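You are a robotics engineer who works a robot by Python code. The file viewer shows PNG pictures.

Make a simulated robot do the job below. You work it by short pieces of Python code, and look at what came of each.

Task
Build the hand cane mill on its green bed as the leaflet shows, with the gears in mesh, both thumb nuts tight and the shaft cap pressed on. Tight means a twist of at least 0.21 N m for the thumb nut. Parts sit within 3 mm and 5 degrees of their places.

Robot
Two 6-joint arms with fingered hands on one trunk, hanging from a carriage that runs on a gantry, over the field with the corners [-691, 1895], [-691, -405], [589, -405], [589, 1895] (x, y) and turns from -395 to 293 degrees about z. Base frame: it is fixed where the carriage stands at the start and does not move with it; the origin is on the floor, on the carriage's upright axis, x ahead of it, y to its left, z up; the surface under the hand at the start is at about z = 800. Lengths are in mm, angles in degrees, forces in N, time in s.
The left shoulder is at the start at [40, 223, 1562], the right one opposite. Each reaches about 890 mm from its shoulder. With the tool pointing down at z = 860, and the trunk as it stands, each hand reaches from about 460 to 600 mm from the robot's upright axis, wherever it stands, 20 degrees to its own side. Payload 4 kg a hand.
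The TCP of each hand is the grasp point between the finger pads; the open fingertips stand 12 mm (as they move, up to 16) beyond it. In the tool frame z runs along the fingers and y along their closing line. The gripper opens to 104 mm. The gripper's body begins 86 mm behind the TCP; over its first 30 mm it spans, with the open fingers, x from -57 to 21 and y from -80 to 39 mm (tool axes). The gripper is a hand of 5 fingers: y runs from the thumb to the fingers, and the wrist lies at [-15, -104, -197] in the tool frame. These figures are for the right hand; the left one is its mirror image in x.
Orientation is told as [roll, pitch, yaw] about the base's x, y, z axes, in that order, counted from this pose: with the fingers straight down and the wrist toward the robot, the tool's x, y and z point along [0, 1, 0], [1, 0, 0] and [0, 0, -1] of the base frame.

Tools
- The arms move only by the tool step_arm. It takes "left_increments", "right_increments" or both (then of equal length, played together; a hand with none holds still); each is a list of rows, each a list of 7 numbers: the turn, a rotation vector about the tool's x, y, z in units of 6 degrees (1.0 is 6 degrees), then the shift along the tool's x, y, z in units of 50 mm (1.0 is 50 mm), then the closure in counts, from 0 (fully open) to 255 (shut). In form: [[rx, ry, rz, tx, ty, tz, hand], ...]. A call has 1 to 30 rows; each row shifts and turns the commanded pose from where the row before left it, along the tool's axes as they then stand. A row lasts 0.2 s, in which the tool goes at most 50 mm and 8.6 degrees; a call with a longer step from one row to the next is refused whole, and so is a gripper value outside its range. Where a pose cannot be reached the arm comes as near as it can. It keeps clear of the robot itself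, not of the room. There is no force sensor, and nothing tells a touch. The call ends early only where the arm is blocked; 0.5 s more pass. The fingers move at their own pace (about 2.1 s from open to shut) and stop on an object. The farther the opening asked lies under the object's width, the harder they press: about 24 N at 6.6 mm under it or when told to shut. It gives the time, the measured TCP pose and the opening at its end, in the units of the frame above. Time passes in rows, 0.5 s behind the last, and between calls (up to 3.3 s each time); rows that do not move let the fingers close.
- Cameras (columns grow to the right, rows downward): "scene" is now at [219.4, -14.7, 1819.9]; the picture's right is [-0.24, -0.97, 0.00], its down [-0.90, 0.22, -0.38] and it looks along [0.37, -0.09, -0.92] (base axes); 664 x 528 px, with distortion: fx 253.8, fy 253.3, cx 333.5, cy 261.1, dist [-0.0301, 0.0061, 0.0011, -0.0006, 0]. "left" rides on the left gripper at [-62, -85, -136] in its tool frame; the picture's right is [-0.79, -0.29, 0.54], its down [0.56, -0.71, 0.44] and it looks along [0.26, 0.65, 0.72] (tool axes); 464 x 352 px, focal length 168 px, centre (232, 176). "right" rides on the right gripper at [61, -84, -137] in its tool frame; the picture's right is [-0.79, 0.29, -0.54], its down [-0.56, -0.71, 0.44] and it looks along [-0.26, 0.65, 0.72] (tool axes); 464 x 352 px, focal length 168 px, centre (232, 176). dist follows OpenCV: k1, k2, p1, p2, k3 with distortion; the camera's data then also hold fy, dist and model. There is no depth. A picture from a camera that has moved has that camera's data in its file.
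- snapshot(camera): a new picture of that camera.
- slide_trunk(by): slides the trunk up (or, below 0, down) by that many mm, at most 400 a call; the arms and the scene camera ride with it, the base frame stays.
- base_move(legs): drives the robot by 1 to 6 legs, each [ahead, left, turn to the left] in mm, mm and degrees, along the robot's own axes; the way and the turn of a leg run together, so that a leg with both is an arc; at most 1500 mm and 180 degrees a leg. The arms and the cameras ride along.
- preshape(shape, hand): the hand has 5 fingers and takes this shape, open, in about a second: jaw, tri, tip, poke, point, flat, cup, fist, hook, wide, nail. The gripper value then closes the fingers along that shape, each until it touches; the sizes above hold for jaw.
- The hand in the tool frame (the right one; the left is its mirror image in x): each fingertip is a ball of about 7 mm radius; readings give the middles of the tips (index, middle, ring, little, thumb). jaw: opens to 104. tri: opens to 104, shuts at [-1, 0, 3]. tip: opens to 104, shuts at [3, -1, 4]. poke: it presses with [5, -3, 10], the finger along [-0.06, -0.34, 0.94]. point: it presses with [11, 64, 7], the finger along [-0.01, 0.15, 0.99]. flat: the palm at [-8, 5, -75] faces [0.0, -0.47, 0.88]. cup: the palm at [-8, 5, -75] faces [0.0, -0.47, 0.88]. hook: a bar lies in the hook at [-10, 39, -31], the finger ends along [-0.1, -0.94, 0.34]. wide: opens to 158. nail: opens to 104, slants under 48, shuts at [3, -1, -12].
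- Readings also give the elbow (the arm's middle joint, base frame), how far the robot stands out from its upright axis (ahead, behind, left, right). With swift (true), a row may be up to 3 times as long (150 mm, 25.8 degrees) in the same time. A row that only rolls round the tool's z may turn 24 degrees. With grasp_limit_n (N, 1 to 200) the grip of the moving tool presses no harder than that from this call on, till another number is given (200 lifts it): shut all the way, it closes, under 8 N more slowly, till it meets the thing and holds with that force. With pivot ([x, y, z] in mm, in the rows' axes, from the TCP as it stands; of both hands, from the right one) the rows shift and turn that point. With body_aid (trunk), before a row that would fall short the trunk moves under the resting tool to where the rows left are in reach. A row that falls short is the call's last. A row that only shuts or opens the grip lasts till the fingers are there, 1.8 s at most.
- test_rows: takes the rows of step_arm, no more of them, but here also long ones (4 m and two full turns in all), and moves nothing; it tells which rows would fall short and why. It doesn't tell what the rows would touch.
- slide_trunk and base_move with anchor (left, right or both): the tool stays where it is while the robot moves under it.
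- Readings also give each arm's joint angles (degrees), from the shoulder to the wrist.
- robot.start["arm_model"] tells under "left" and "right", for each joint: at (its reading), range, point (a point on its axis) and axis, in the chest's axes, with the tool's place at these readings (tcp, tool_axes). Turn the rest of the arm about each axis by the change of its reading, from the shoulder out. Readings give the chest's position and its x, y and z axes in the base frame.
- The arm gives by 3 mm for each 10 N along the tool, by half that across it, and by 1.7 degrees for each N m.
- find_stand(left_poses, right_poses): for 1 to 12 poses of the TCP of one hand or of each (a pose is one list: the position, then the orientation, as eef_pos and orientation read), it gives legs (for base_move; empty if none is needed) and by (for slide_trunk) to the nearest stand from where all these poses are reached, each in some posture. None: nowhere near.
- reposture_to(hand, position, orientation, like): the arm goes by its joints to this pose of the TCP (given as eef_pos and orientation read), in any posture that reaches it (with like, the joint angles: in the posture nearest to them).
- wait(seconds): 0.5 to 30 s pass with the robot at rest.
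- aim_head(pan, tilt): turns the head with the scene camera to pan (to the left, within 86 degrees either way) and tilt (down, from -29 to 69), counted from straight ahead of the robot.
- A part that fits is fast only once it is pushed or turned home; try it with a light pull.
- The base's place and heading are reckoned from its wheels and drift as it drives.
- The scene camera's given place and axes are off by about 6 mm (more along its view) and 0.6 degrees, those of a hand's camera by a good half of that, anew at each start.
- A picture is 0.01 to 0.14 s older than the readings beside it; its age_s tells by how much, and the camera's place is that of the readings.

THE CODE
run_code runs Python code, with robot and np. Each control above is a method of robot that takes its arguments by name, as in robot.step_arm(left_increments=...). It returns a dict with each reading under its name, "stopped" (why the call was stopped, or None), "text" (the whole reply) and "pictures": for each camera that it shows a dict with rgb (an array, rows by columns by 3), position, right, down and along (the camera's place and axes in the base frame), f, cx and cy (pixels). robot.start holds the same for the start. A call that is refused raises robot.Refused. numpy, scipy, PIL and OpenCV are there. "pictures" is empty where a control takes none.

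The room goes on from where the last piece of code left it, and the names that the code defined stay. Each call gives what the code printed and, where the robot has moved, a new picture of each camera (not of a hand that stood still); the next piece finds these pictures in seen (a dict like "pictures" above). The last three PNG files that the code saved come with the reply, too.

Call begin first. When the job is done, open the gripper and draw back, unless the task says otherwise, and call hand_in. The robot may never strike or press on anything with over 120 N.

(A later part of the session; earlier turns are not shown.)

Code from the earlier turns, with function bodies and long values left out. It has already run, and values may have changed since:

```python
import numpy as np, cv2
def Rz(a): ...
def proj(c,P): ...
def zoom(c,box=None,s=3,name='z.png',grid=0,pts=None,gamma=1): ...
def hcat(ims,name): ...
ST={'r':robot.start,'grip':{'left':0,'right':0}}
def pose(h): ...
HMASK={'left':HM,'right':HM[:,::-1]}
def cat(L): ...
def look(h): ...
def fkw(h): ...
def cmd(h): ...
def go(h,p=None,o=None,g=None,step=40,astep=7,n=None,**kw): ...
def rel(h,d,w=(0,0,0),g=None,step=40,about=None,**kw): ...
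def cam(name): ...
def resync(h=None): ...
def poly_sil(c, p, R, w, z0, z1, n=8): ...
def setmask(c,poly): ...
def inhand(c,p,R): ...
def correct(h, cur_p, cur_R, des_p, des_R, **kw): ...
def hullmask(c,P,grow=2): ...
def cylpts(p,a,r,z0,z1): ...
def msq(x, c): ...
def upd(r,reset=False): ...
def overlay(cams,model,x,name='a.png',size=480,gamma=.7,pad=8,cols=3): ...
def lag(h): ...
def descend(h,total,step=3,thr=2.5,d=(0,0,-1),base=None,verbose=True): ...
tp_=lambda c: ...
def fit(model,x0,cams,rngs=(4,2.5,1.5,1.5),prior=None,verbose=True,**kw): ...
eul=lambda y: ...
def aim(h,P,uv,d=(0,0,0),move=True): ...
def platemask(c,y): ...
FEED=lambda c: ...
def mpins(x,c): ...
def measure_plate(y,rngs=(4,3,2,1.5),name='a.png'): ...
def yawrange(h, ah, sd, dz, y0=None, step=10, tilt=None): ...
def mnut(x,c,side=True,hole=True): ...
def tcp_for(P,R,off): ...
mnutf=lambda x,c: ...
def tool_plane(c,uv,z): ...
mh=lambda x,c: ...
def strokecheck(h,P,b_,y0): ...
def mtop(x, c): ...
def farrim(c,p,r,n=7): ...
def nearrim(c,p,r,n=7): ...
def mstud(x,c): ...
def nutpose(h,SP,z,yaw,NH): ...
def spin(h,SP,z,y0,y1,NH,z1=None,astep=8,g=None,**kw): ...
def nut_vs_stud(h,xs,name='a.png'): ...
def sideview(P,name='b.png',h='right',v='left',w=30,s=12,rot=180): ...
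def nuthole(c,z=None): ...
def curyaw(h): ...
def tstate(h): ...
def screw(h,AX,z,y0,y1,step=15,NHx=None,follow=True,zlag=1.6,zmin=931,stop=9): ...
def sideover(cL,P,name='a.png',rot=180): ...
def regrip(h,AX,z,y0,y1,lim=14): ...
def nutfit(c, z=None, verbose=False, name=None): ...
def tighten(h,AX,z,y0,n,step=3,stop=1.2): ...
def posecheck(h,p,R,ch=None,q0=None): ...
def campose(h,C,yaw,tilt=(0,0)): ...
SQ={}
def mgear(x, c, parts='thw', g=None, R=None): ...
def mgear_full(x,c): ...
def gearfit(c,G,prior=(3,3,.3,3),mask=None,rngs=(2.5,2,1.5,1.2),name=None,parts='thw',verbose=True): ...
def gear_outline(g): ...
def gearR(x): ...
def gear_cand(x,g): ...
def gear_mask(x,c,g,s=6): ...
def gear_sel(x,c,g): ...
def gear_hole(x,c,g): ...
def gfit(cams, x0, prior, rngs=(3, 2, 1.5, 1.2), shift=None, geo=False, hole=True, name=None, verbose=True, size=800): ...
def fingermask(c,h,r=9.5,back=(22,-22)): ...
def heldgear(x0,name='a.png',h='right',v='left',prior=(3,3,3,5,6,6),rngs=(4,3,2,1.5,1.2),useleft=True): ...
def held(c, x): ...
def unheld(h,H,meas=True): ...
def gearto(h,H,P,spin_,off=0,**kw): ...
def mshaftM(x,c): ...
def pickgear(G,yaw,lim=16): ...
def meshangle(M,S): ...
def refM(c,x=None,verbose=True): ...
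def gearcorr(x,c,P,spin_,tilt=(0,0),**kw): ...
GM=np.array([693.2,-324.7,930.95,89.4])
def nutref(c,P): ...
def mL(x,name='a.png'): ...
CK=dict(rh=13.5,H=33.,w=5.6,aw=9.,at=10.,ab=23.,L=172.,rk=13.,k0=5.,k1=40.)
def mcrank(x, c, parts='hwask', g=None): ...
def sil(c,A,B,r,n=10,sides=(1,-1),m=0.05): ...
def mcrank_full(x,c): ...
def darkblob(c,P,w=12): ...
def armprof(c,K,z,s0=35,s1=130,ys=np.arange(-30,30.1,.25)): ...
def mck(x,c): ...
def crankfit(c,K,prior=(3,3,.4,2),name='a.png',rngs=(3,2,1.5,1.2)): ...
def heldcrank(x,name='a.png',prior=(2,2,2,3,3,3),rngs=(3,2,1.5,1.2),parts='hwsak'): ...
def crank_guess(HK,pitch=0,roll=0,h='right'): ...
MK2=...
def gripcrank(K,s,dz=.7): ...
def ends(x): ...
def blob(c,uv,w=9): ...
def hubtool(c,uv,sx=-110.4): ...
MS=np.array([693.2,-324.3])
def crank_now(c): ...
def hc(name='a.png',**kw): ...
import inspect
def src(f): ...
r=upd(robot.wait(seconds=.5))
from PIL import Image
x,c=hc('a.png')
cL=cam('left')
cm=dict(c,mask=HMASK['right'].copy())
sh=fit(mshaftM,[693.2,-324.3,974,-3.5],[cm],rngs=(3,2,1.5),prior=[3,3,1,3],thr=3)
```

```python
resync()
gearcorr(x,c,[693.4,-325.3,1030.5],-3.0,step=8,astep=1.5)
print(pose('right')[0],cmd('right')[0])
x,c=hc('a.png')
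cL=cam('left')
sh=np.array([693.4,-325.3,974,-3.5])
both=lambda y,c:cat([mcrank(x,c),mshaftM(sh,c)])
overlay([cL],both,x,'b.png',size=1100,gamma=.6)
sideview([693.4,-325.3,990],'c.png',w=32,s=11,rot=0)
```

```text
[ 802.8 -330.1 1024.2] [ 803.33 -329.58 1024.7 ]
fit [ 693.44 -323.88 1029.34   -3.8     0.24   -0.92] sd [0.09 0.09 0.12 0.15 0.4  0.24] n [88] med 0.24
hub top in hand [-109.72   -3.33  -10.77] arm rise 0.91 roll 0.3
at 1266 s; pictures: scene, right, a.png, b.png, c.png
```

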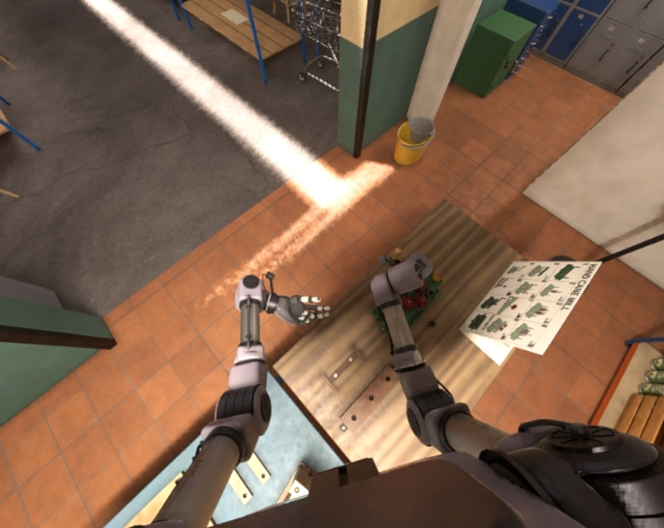

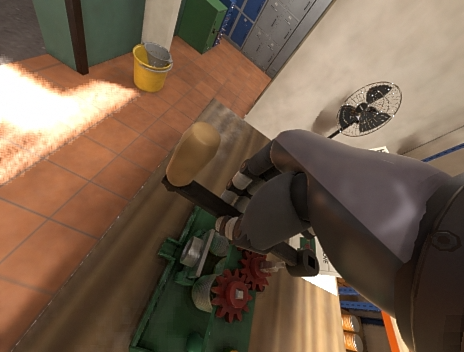

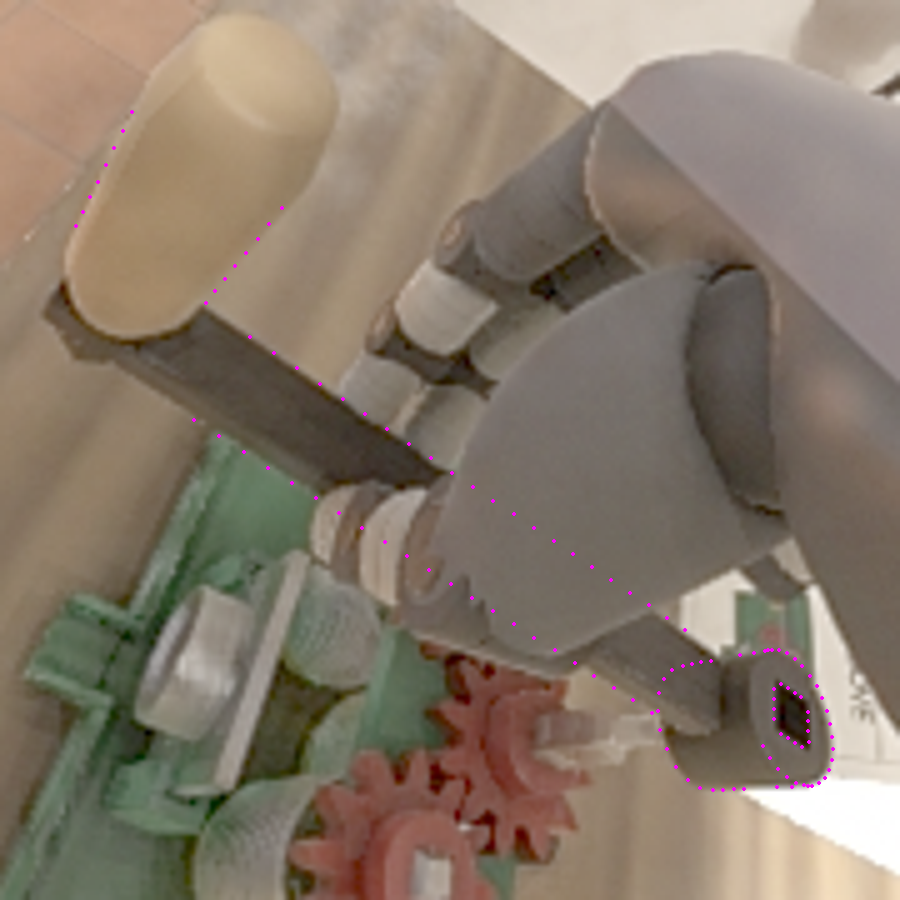

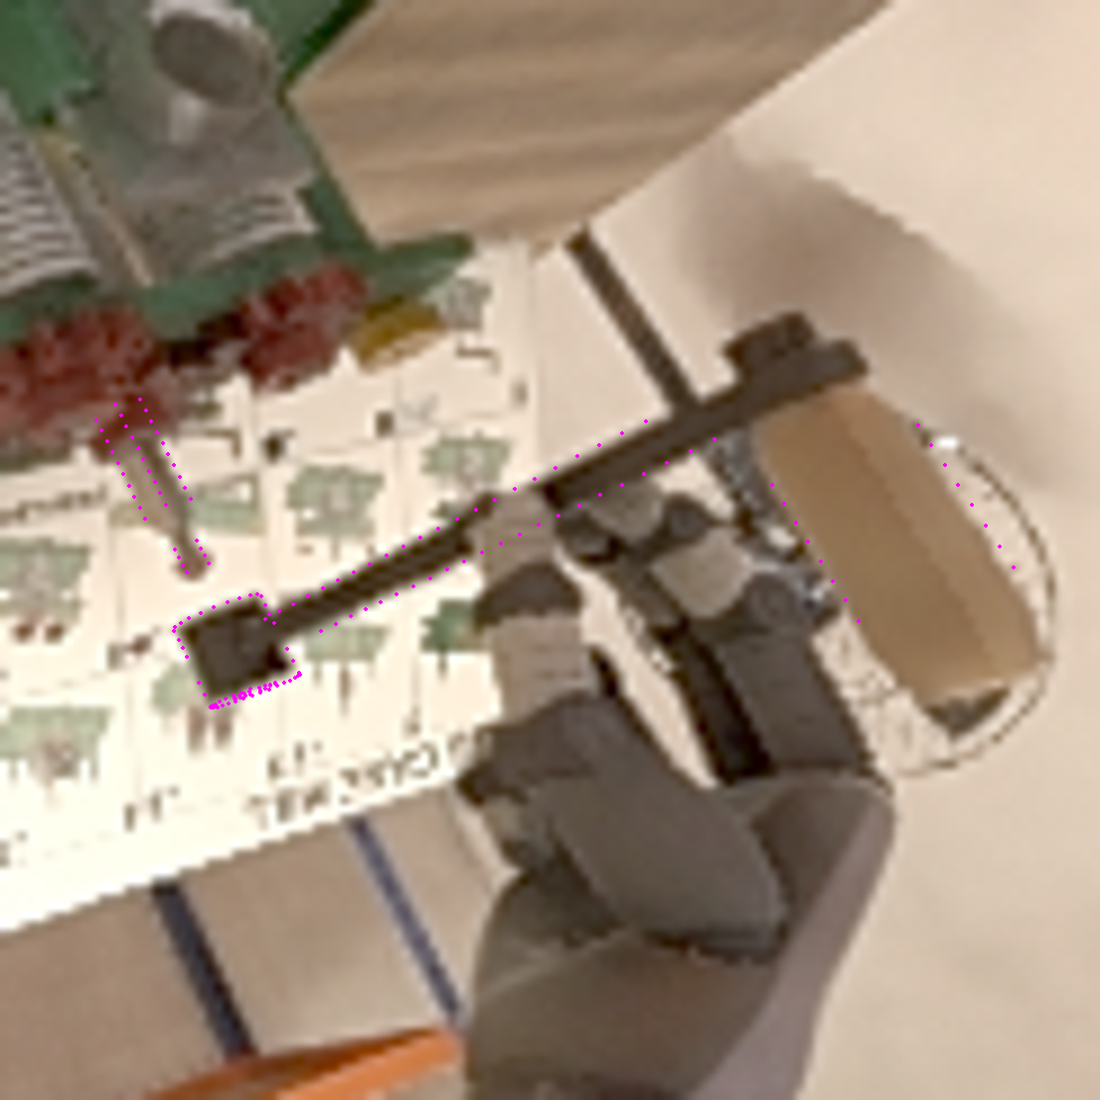

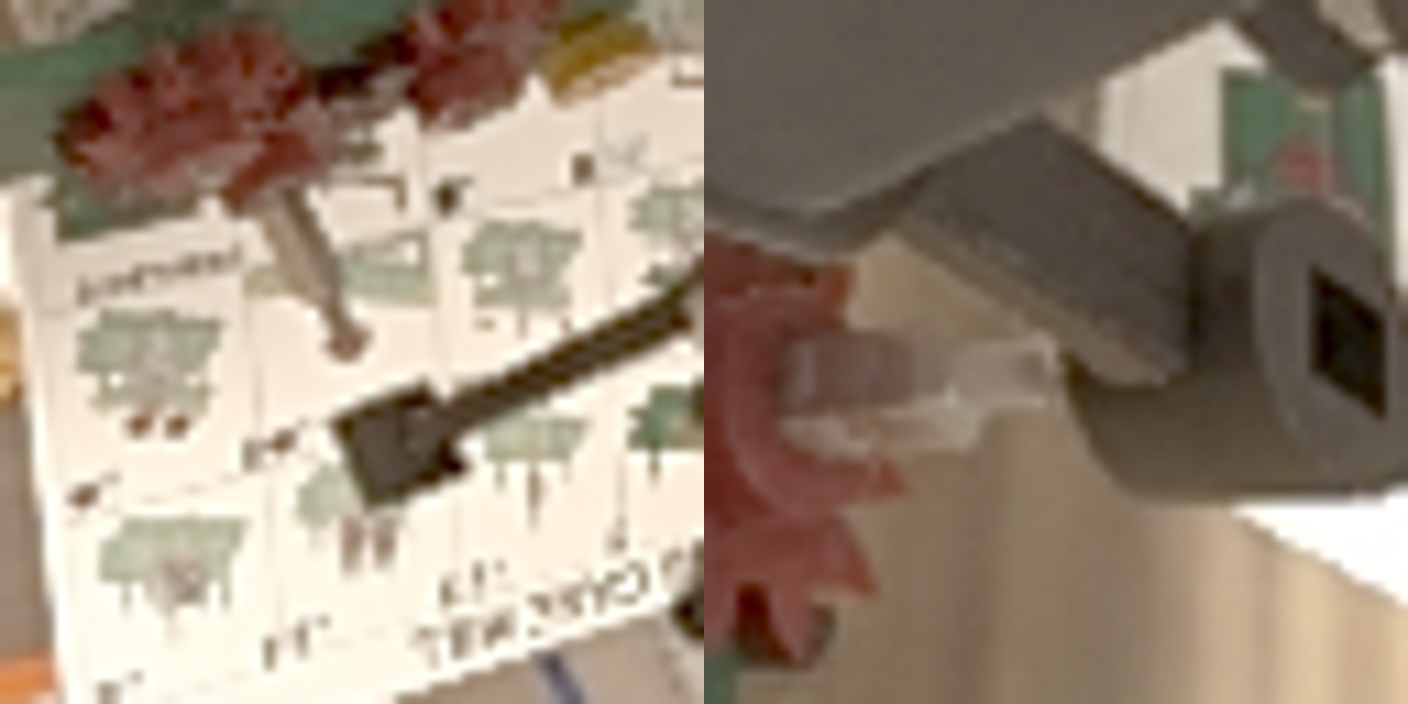

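```python
def mshaft2(x,c):
    p=np.array(x[:3]); R=Rz(x[3])
    return cat(poly_sil(c,p,R,5.25,-27,-4,9)+[sil(c,p+[0,0,4],p+[0,0,10],3.2,3)])
c0=dict(c); c0['mask']=np.zeros(c['rgb'].shape[:2],bool)
for ch in ({},dict(chan=[1,-1.17,0])):
    sh=fit(mshaft2,[693.4,-325.3,974,-3.5],[c0],rngs=(2,1.5,1.2),prior=[.3,3,.3,1],thr=2,**ch)
cm=dict(c); cm['mask']=c['mask']|hullmask(c,cylpts(np.r_[GM[:2],0],np.array([0,0,1.]),7.5,944,991),1)
gm=gfit([cm],[693.4,-325.3,930.95,89.4],[3,3,.05,4],hole=False,name='a.png')
overlay([c],lambda y,c:cat([mcrank(x,c,'hws'),mshaft2(sh,c)]),x,'b.png',size=1000,gamma=.55)
```

```text
fit [ 693.41 -324.41  974.     -5.09] sd [0.3  0.16 0.3  0.78] n [31] med 0.19
fit [ 693.43 -324.35  974.     -4.06] sd [0.3  0.18 0.3  0.91] n [18] med 0.27
gear [ 693.77 -324.37  930.95   89.1 ] sd [0.17 0.1  0.05 0.21] n [50] med 0.19 shifts
at 1266 s; pictures: a.png, b.png
```

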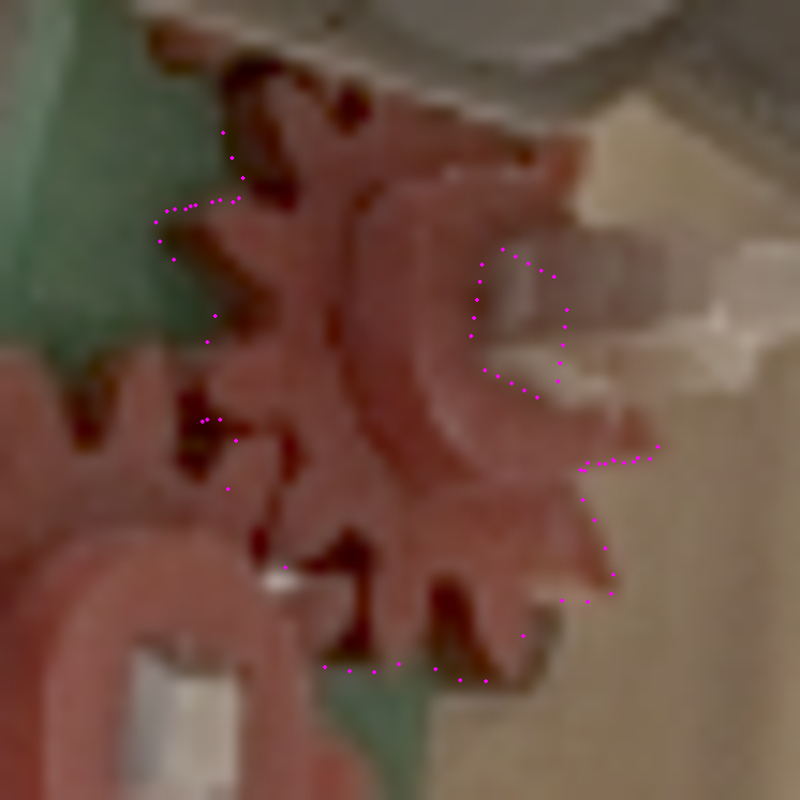

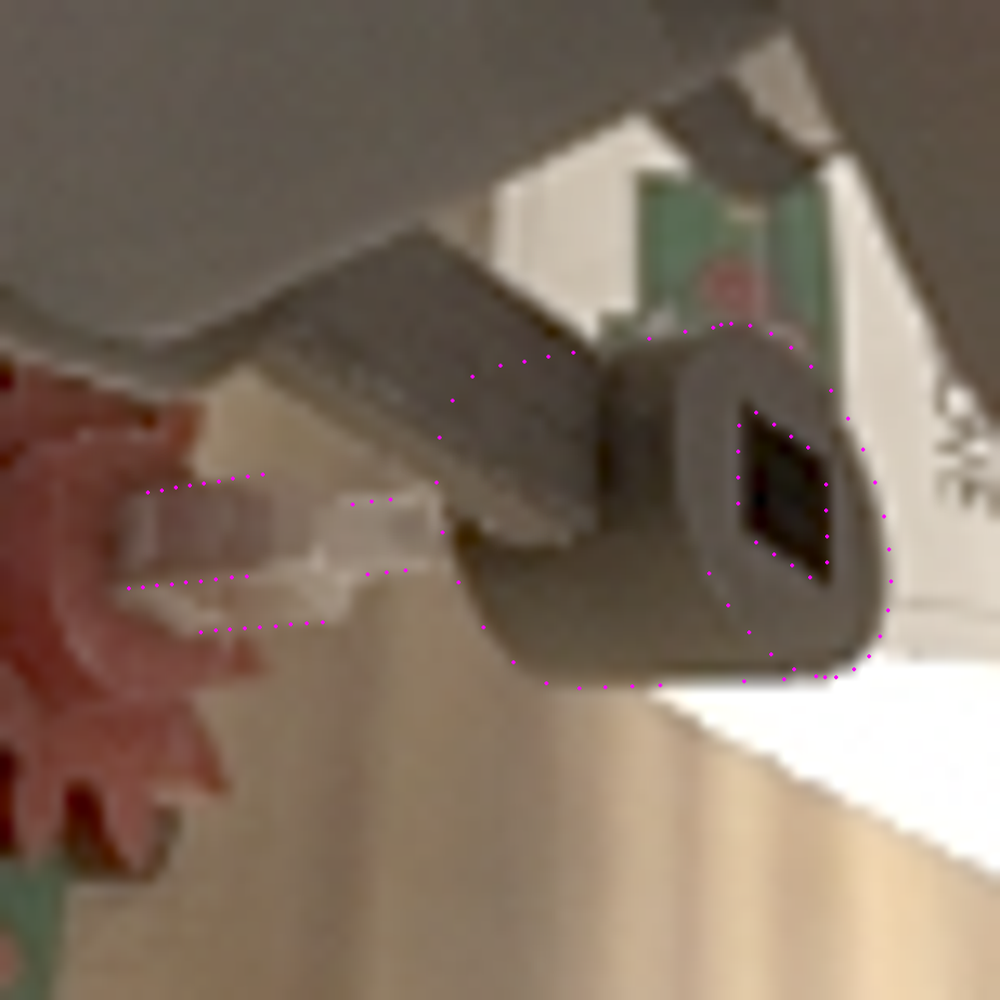

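```python
def ck(name='b.png',w=26,s=13):
    global x,c,cL
    x,c=hc(None); cL=cam('left'); P=np.array([693.5,-324.4,min(x[2]-26,985)])
    ims=[]
    for cc,ww in((cL,w),(c,w*1.4)):
        u,v=proj(cc,P); ims.append(zoom(cc,(u-ww,v-ww,u+ww,v+ww),int(s*w/ww),None,pts=np.r_[mcrank(x,cc,'hs')[0]],gamma=.55).resize((700,700)))
    hcat(ims,name)
rel('right',[0,-.4,-9],step=3)
ck(); print(lag('right'))
```

```text
fit [ 691.87 -328.39 1019.32   -2.69   -0.6    -0.59] sd [0.09 0.1  0.13 0.17 0.39 0.28] n [73] med 0.17
hub top in hand [-110.42    0.07   -9.14] arm rise 0.62 roll -0.57
[-0.52 -1.71  0.25]
at 1268 s; pictures: scene, right, b.png
```

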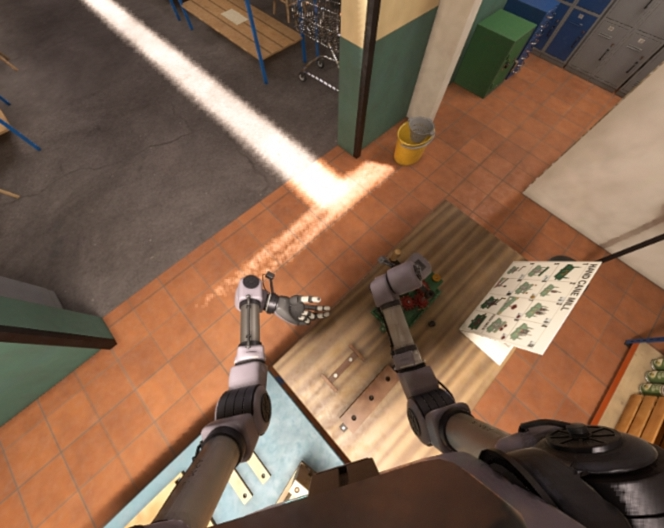

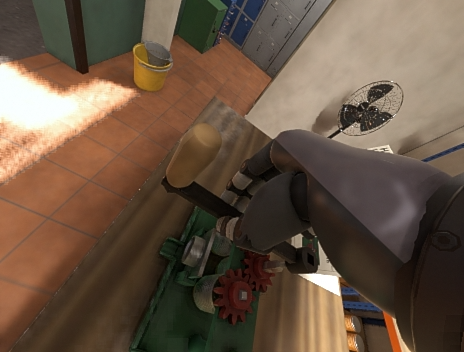

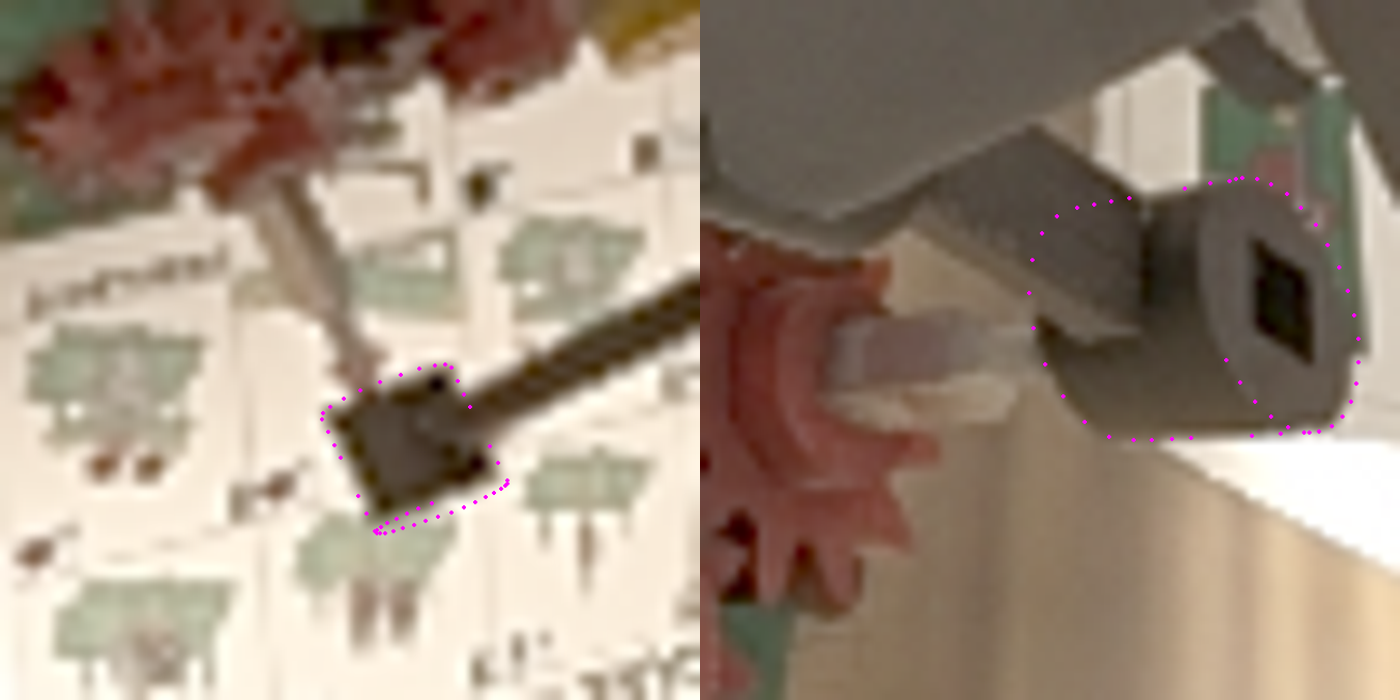

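```python
for i in range(6):
    upd(robot.wait(seconds=.5)); c=look('right'); xx=fit(lambda x,c:mcrank(x,c,'hwsak'),crank_now(c),[setmask(c,MK2)],rngs=(3,2,1.5,1.2),prior=(2,2,2,3,3,3),thr=2,verbose=False); p,R=c['tcp']
    print(xx, R.T@(xx[:3]-p), ST['r']['right_width'], np.array(ST['r']['right_fingertips'])[[0,1,4]].ravel(), ST['r']['right_eef_pos'],ST['r']['right_orientation'])
```

```text
[ 692.14 -327.08 1019.15   -3.46   -0.73   -0.55] [-110.2    -1.26   -9.03] 11.9 [  7.4  13.    4.4  -9.7  12.9   3.9  -0.1 -14.2   1.4] [802.9, -332.2, 1014.8] [2.9, -0.9, -91.8]
[ 692.22 -326.77 1019.26   -3.45   -0.96   -0.78] [-110.12   -1.56   -9.09] 11.9 [  7.4  13.    4.4  -9.7  12.9   3.9  -0.1 -14.2   1.4] [802.9, -332.2, 1014.8] [2.9, -0.9, -91.8]
[ 692.23 -326.78 1019.26   -3.44   -1.11   -0.85] [-110.11   -1.56   -9.09] 11.9 [  7.4  13.    4.4  -9.7  12.9   3.9  -0.1 -14.2   1.4] [802.9, -332.2, 1014.8] [2.9, -0.9, -91.8]
[ 692.19 -326.81 1019.21   -3.48   -0.95   -0.7 ] [-110.15   -1.53   -9.05] 11.9 [  7.4  13.    4.4  -9.7  12.9   3.9  -0.1 -14.2   1.4] [802.9, -332.2, 1014.8] [2.9, -0.9, -91.8]
[ 692.21 -326.75 1019.33   -3.47   -1.15   -0.79] [-110.13   -1.59   -9.17] 11.9 [  7.4  13.    4.4  -9.7  12.9   3.9  -0.1 -14.2   1.4] [802.9, -332.2, 1014.8] [2.9, -0.9, -91.8]
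[ 692.19 -326.77 1019.28   -3.52   -1.02   -0.61] [-110.16   -1.57   -9.13] 11.9 [  7.4  13.    4.4  -9.7  12.9   3.9  -0.1 -14.2   1.4] [802.9, -332.2, 1014.8] [2.9, -0.9, -91.8]
at 1274 s; pictures: scene
```

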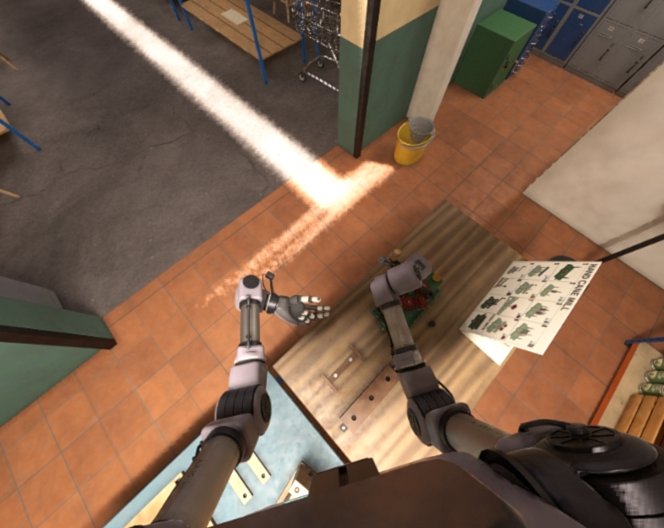

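```python
def ck(name='b.png',w=26,s=13,wait=2.):
    global x,c,cL,gm
    upd(robot.wait(seconds=wait))
    x,c=hc(None); cL=cam('left'); 
    cm=dict(c); cm['mask']=c['mask']|hullmask(c,cylpts(np.r_[GM[:2],0],np.array([0,0,1.]),7.5,944,991),1)|hullmask(c,mcrank(x,c,'hs')[0],2)
    gm=gfit([cm],[693.6,-324.4,930.95,89.2],[2,2,.05,3],hole=False,verbose=False)
    bot=x[:3]-gearR(x)[:,2]*CK['H']
    print('gear',gm,'hub bottom',bot,'offset',bot[:2]-gm[:2],'lag',lag('right'))
    P=np.array([693.5,-324.4,min(x[2]-20,985)])
    ims=[]
    for cc,ww in((cL,w),(c,w*1.5)):
        u,v=proj(cc,P); ims.append(zoom(cc,(u-ww,v-ww,u+ww,v+ww),int(s*w/ww),None,pts=np.r_[mcrank(x,cc,'hs')[0]],gamma=.55).resize((700,700)))
    hcat(ims,name)
    return bot[:2]-gm[:2]
o=ck()
```

```text
fit [ 692.78 -324.74 1020.24   -4.6    -0.58   -0.1 ] sd [0.09 0.09 0.12 0.17 0.4  0.28] n [81] med 0.22
hub top in hand [-109.59   -3.61  -10.1 ] arm rise 0.15 roll -0.57
gear [ 692.94 -324.92  930.95   89.63] hub bottom [ 692.82 -325.    993.74] offset [-0.12 -0.08] lag [-0.52 -1.71  0.25]
at 1277 s; pictures: scene, b.png
```

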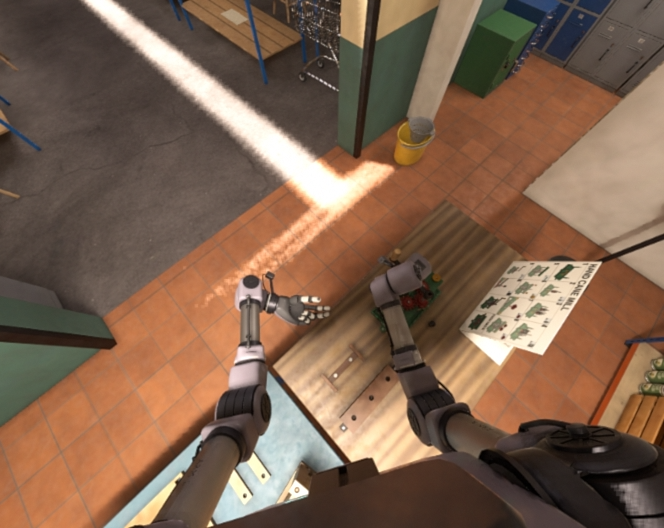

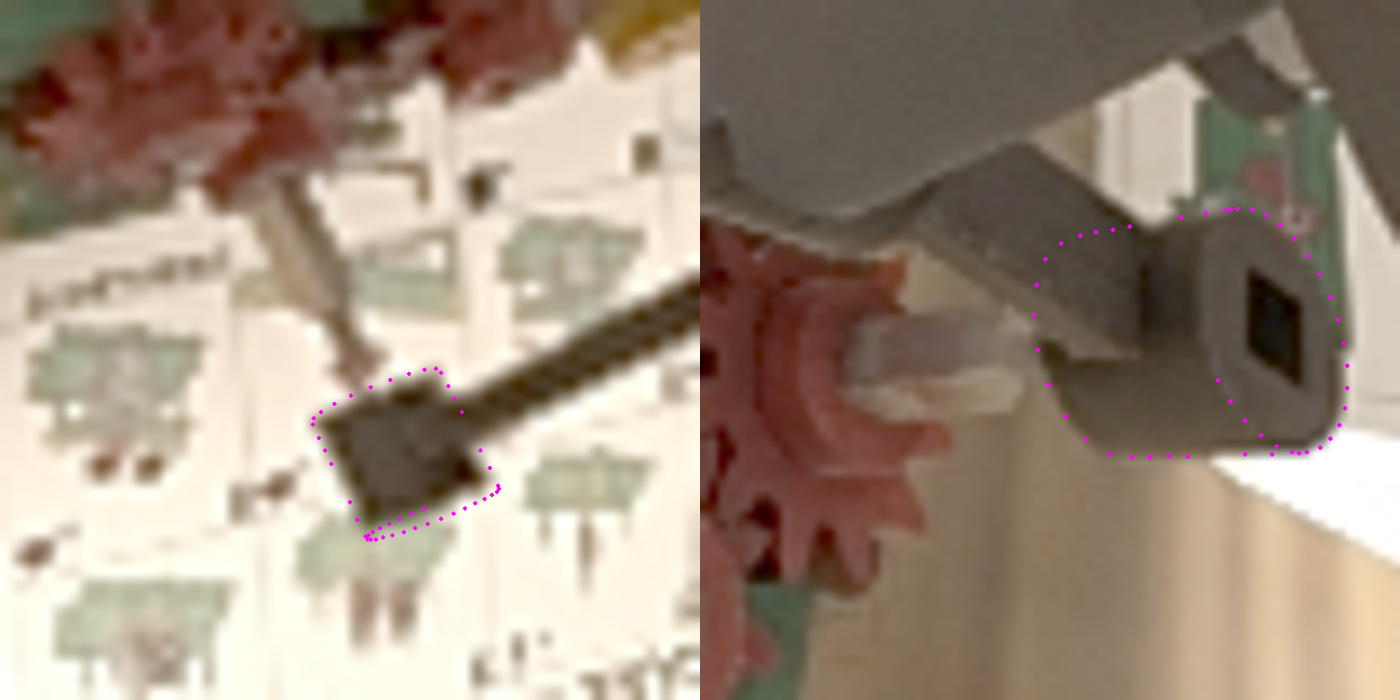

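```python
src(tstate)
S=[]
for i,wt in enumerate([0,0,0,0,0,.53,.57,.61,.66,.72,.79,.87,0,0]):
    if wt: upd(robot.wait(seconds=wt))
    rr=robot.snapshot(camera='right'); t=rr.get('clock'); 
    c=look('right'); xx=fit(lambda x,c:mcrank(x,c,'hwsak'),crank_now(c),[setmask(c,MK2)],rngs=(3,2,1.5,1.2),prior=(2,2,2,3,3,3),thr=2,verbose=False); p,R=c['tcp']
    print(t,c.get('age_s'),xx, R.T@(xx[:3]-p)); S.append(xx)
print(np.mean(S,0))
```

```text
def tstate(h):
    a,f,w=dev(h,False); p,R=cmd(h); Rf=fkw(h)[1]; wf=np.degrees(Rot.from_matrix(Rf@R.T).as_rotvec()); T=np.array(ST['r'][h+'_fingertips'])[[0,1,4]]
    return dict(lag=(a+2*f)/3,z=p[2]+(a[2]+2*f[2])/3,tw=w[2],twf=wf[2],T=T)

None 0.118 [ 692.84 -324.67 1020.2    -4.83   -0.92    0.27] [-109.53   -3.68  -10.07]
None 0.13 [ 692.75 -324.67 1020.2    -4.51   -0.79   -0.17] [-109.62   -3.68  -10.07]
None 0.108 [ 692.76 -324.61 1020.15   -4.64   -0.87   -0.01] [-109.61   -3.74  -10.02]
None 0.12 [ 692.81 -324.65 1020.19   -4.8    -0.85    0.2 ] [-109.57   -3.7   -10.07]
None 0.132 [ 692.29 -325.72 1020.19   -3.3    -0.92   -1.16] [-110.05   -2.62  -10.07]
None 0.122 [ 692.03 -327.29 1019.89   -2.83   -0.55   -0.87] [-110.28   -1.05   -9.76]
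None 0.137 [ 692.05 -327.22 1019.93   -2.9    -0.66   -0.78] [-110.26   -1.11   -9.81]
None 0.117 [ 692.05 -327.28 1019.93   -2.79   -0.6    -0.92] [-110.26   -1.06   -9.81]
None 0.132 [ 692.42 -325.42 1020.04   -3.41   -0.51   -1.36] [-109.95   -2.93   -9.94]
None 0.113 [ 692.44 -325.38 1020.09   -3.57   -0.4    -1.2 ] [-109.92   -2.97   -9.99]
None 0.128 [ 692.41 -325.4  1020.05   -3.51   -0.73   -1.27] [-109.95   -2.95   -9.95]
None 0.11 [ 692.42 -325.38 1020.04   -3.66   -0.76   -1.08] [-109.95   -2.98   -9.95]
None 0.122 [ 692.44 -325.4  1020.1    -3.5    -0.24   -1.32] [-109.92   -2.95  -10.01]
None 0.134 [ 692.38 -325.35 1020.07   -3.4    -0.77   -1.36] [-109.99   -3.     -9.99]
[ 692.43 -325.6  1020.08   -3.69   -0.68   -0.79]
at 1289 s; pictures: scene
```

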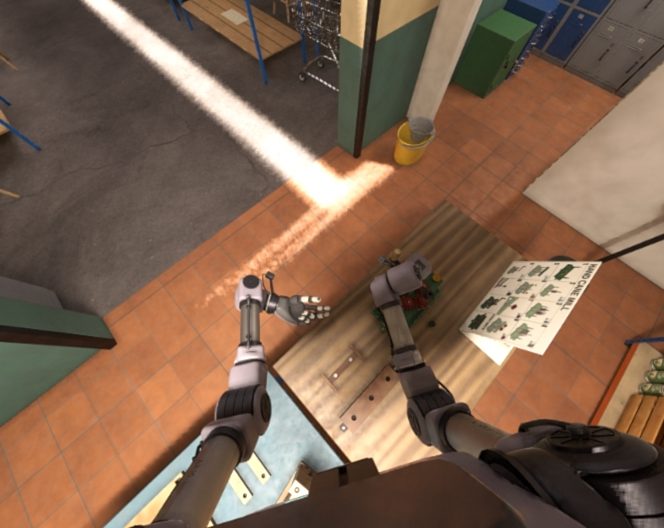

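```python
rel('right',[.6,1.0,0]); o=ck(wait=.5)
for i in range(3):
    rel('right',[0,0,-3],step=1.5); o=ck(wait=.5)
    hb=c['tcp'][1].T@(x[:3]-c['tcp'][0])
    if hb[2]<-12.3: print('pushed up'); break
```

```text
fit [ 692.62 -325.9  1018.75   -3.2    -0.92   -0.26] sd [0.09 0.09 0.13 0.16 0.4  0.27] n [81] med 0.18
hub top in hand [-110.62   -1.03   -9.52] arm rise 0.31 roll -0.9
gear [ 693.44 -324.07  930.95   89.13] hub bottom [ 692.73 -326.33  992.25] offset [-0.71 -2.26] lag [-0.51 -1.03 -0.42]
fit [ 693.85 -324.11 1017.46   -3.35   -1.14   -1.17] sd [0.09 0.1  0.12 0.14 0.4  0.22] n [81] med 0.19
hub top in hand [-110.23   -2.72   -9.84] arm rise 1.23 roll -1.07
gear [ 693.3  -324.96  930.95   89.13] hub bottom [ 694.39 -324.64  990.98] offset [1.08 0.32] lag [-0.06 -0.99  0.83]
fit [ 691.52 -323.73 1013.8    -3.4    -1.02   -1.  ] sd [0.09 0.09 0.12 0.14 0.37 0.22] n [85] med 0.19
hub top in hand [-110.27   -2.85   -9.78] arm rise 1.06 roll -0.96
gear [ 691.72 -324.55  930.95   89.29] hub bottom [ 691.98 -324.21  987.31] offset [0.27 0.34] lag [-1.81 -1.39  0.02]
fit [ 692.7  -324.79 1009.54   -3.67   -1.08   -0.71] sd [0.08 0.09 0.12 0.16 0.38 0.25] n [80] med 0.19
hub top in hand [-110.14   -2.75   -9.61] arm rise 0.78 roll -1.03
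gear [ 693.64 -325.23  930.95   89.52] hub bottom [ 693.03 -325.29  983.05] offset [-0.61 -0.06] lag [-0.83 -1.67 -0.21]
at 1298 s; pictures: scene, right, b.png
```

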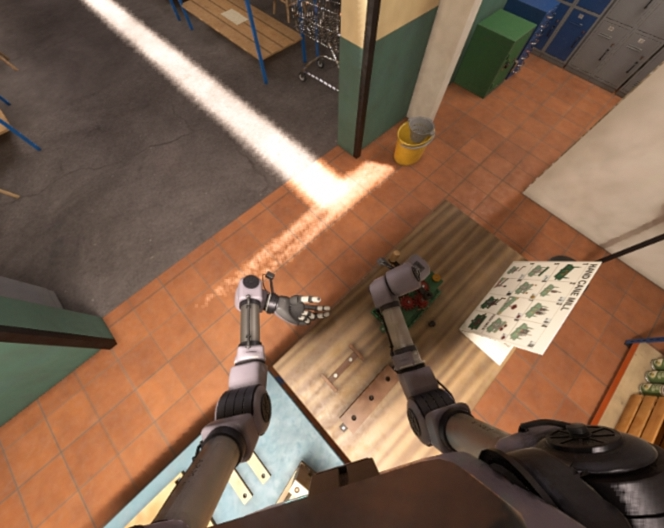

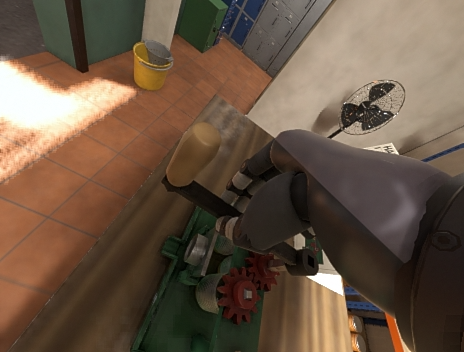

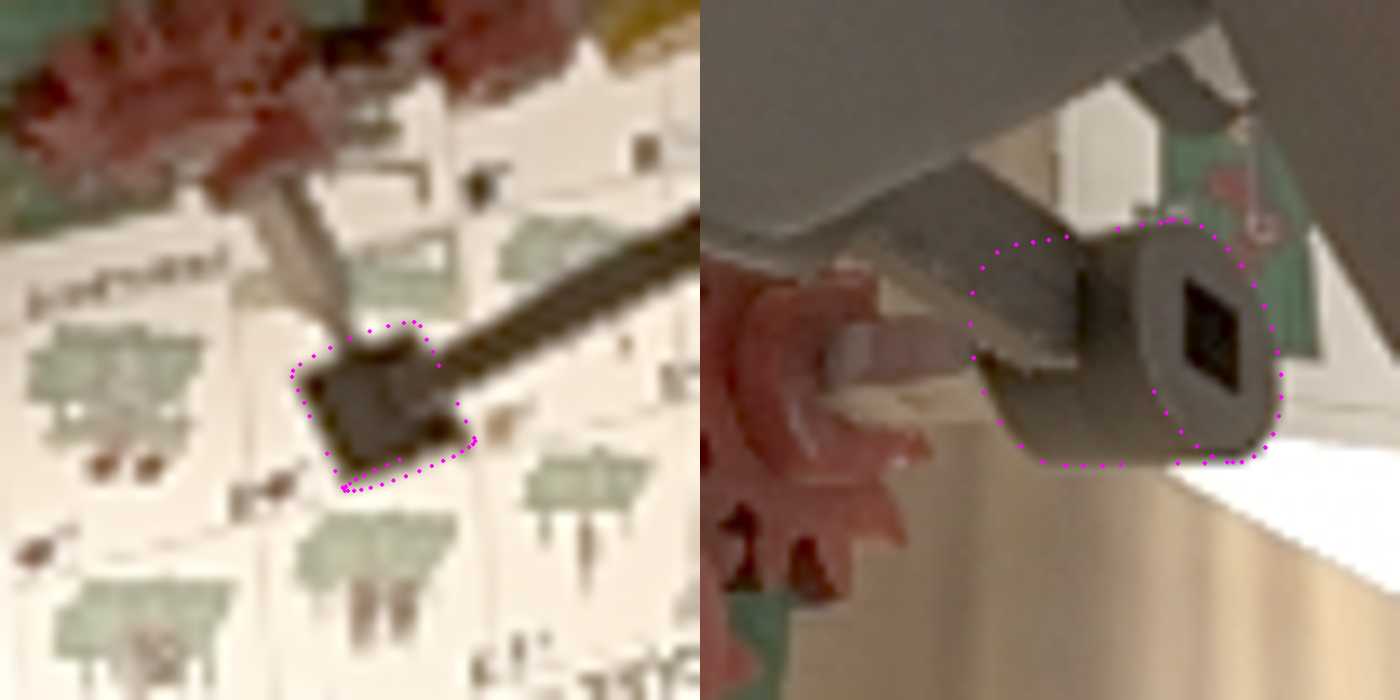

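```python
rel('right',[.3,0,0])
for i in range(7):
    rel('right',[0,0,-3],step=1.5); o=ck(wait=.5)
    hb=c['tcp'][1].T@(x[:3]-c['tcp'][0])
    if hb[2]<-11.8: print('pushed up'); break
```

```text
fit [ 693.68 -323.02 1008.14   -3.76   -1.19   -1.28] sd [0.1  0.1  0.13 0.14 0.38 0.27] n [79] med 0.19
hub top in hand [-110.24   -3.21  -10.27] arm rise 1.36 roll -1.11
gear [ 693.06 -323.96  930.95   89.35] hub bottom [ 694.28 -323.57  981.65] offset [1.22 0.39] lag [-1.03 -1.07 -0.19]
fit [ 693.24 -324.53 1003.76   -3.41   -0.81   -1.08] sd [0.09 0.1  0.12 0.14 0.38 0.22] n [83] med 0.17
hub top in hand [-110.34   -3.    -10.02] arm rise 1.13 roll -0.75
gear [ 693.67 -323.83  930.95   89.45] hub bottom [ 693.74 -324.9   977.27] offset [ 0.08 -1.08] lag [-1.21 -2.14 -0.57]
fit [ 692.99 -324.79 1002.85   -3.42   -0.7    -0.93] sd [0.09 0.1  0.12 0.16 0.39 0.25] n [77] med 0.18
hub top in hand [-110.27   -2.44  -10.09] arm rise 0.97 roll -0.64
gear [ 692.54 -325.07  930.95   89.74] hub bottom [ 693.42 -325.11  976.36] offset [ 0.87 -0.04] lag [-1.04 -1.96  0.88]
fit [ 693.96 -325.36  998.83   -3.19   -0.47   -1.21] sd [0.09 0.1  0.12 0.14 0.38 0.22] n [80] med 0.16
hub top in hand [-110.2    -2.52  -10.02] arm rise 1.24 roll -0.4
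gear [ 693.43 -325.14  930.95   89.42] hub bottom [ 694.52 -325.58  972.34] offset [ 1.09 -0.43] lag [-0.45 -1.85  0.21]
fit [ 693.98 -324.3   997.01   -3.59   -0.49   -0.01] sd [0.09 0.1  0.12 0.15 0.38 0.24] n [81] med 0.18
hub top in hand [-109.84   -2.85  -11.13] arm rise 0.04 roll -0.49
gear [ 693.69 -324.24  930.95   89.86] hub bottom [ 693.98 -324.53  970.51] offset [ 0.29 -0.29] lag [-1.01 -1.26 -0.35]
fit [ 693.73 -324.46  997.83   -3.3    -1.04    0.73] sd [0.09 0.09 0.12 0.14 0.4  0.22] n [78] med 0.22
hub top in hand [-110.18   -3.16  -13.63] arm rise -0.67 roll -1.08
gear [ 691.87 -325.45  930.95   89.96] hub bottom [ 693.39 -324.94  971.33] offset [1.51 0.51] lag [-0.66 -2.11  0.35]
pushed up
at 1312 s; pictures: scene, right, b.png
```

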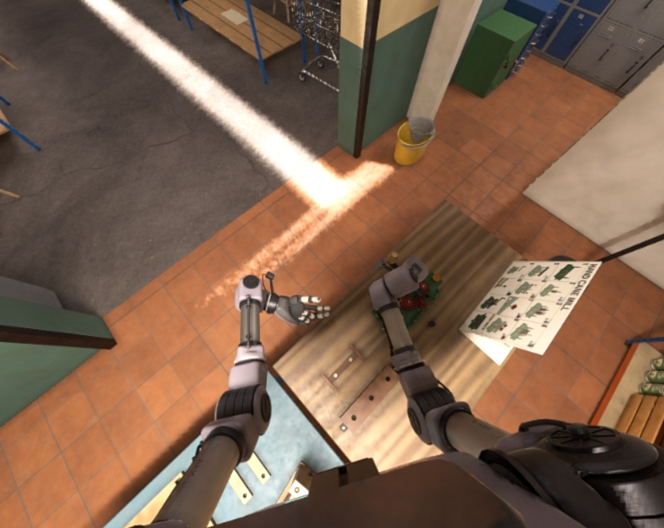

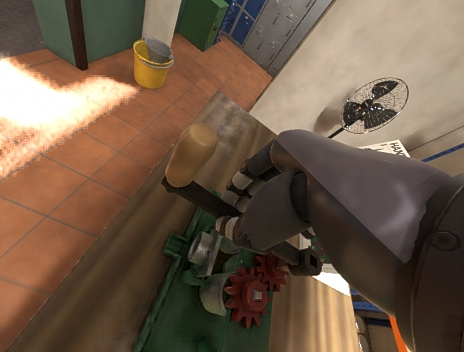

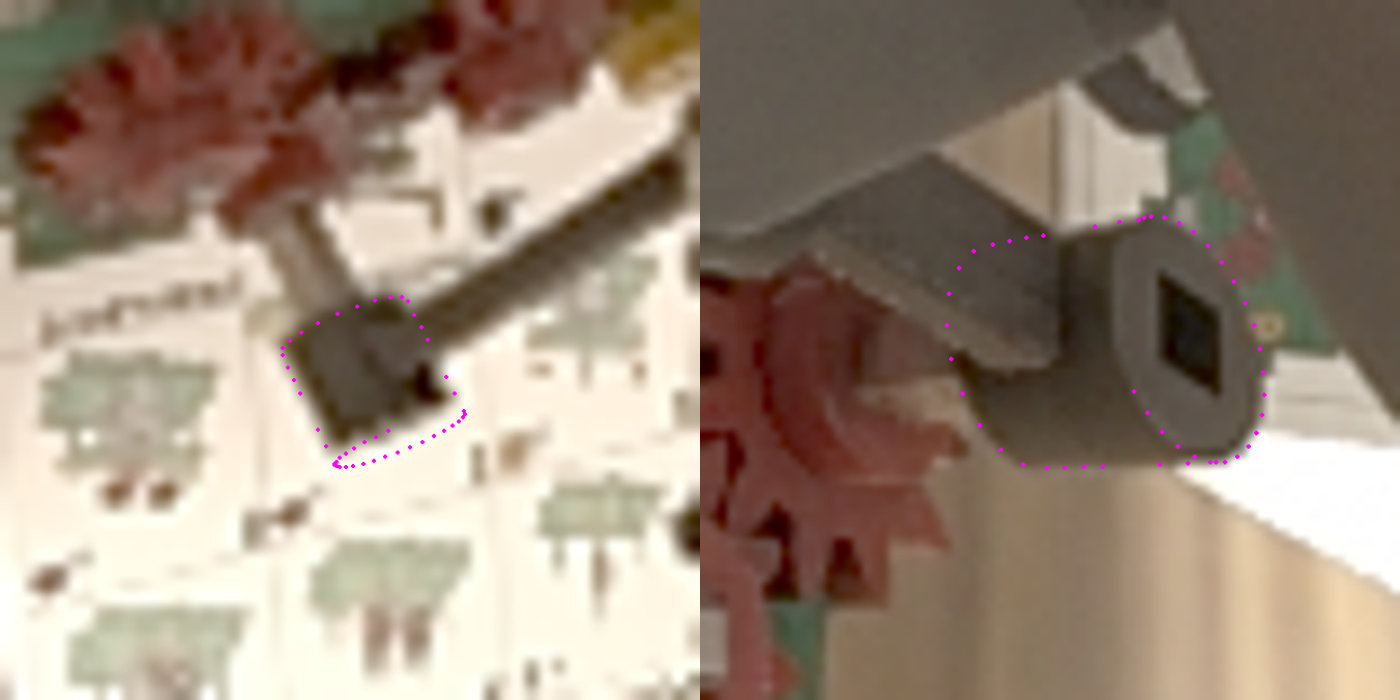

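```python
def hbz():
    return (c['tcp'][1].T@(x[:3]-c['tcp'][0]))[2]
for d in ([-1,0,0],[-1,0,0]):
    rel('right',d); o=ck(wait=.5)
    if x[2]<995: print('dropped'); break
```

```text
fit [ 692.67 -324.33  992.61   -3.69   -0.34   -0.58] sd [0.08 0.09 0.12 0.15 0.38 0.25] n [83] med 0.22
hub top in hand [-109.98   -2.66  -10.14] arm rise 0.6 roll -0.3
gear [ 693.6  -324.5   930.95   89.75] hub bottom [ 692.94 -324.48  966.11] offset [-0.67  0.02] lag [-0.43 -1.66  0.1 ]
dropped
at 1314 s; pictures: scene, b.png
```

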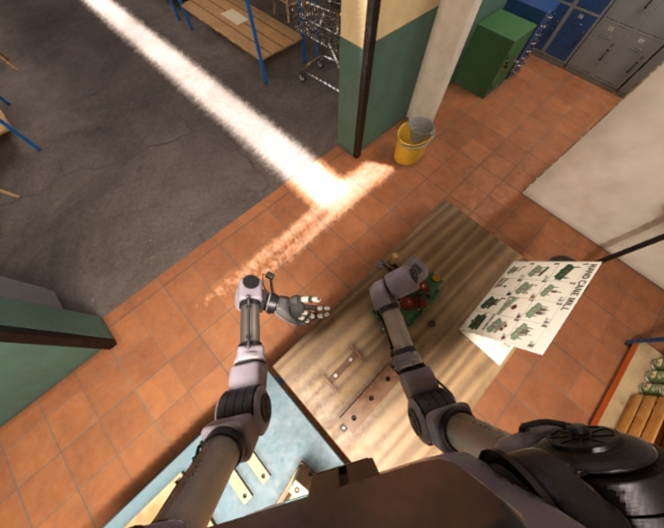

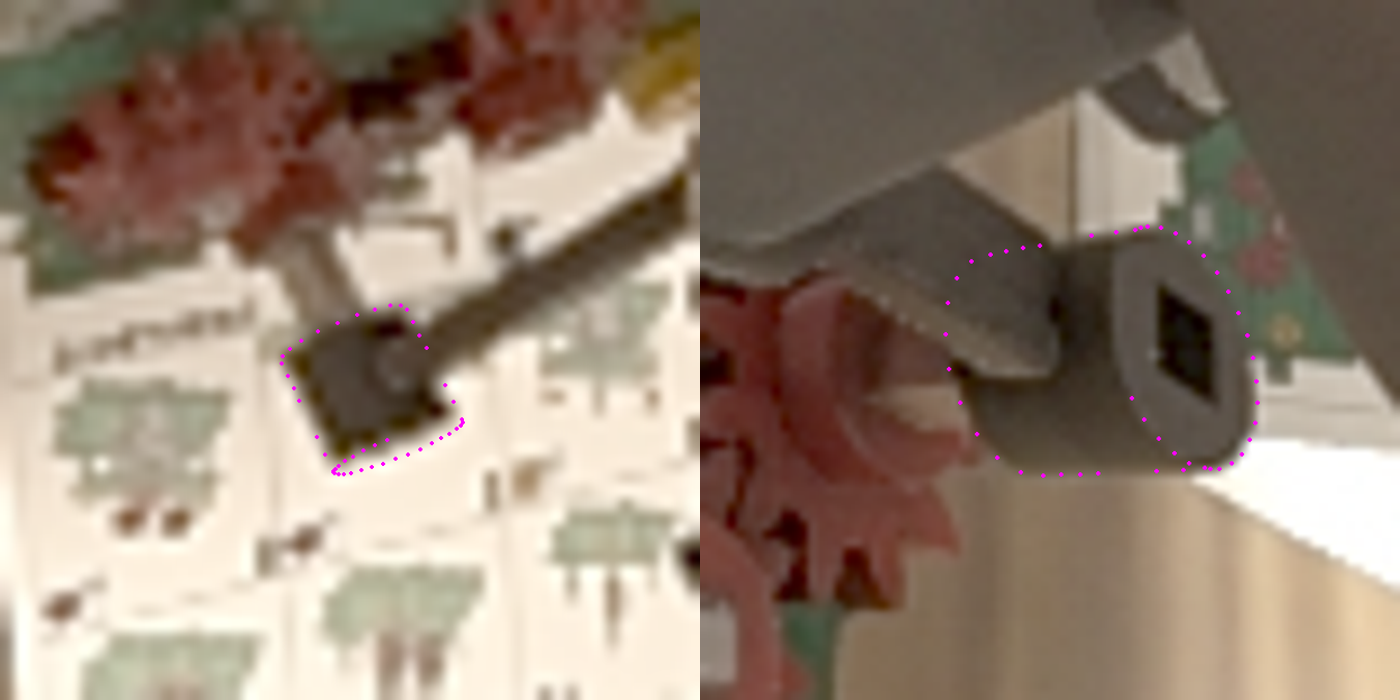

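```python
for i in range(9):
    rel('right',[0,0,-3],step=1.5); o=ck(wait=.5)
    if hbz()<-12.3: print('pushed up'); break
```

```text
fit [ 692.44 -324.19  993.9    -3.55   -0.32    0.48] sd [0.09 0.09 0.12 0.15 0.38 0.24] n [78] med 0.15
hub top in hand [-109.88   -2.5   -12.7 ] arm rise -0.46 roll -0.35
gear [ 691.96 -324.48  930.95   89.37] hub bottom [ 692.21 -324.34  967.4 ] offset [0.26 0.14] lag [-1.06 -1.37  0.82]
pushed up
at 1316 s; pictures: scene, b.png
```

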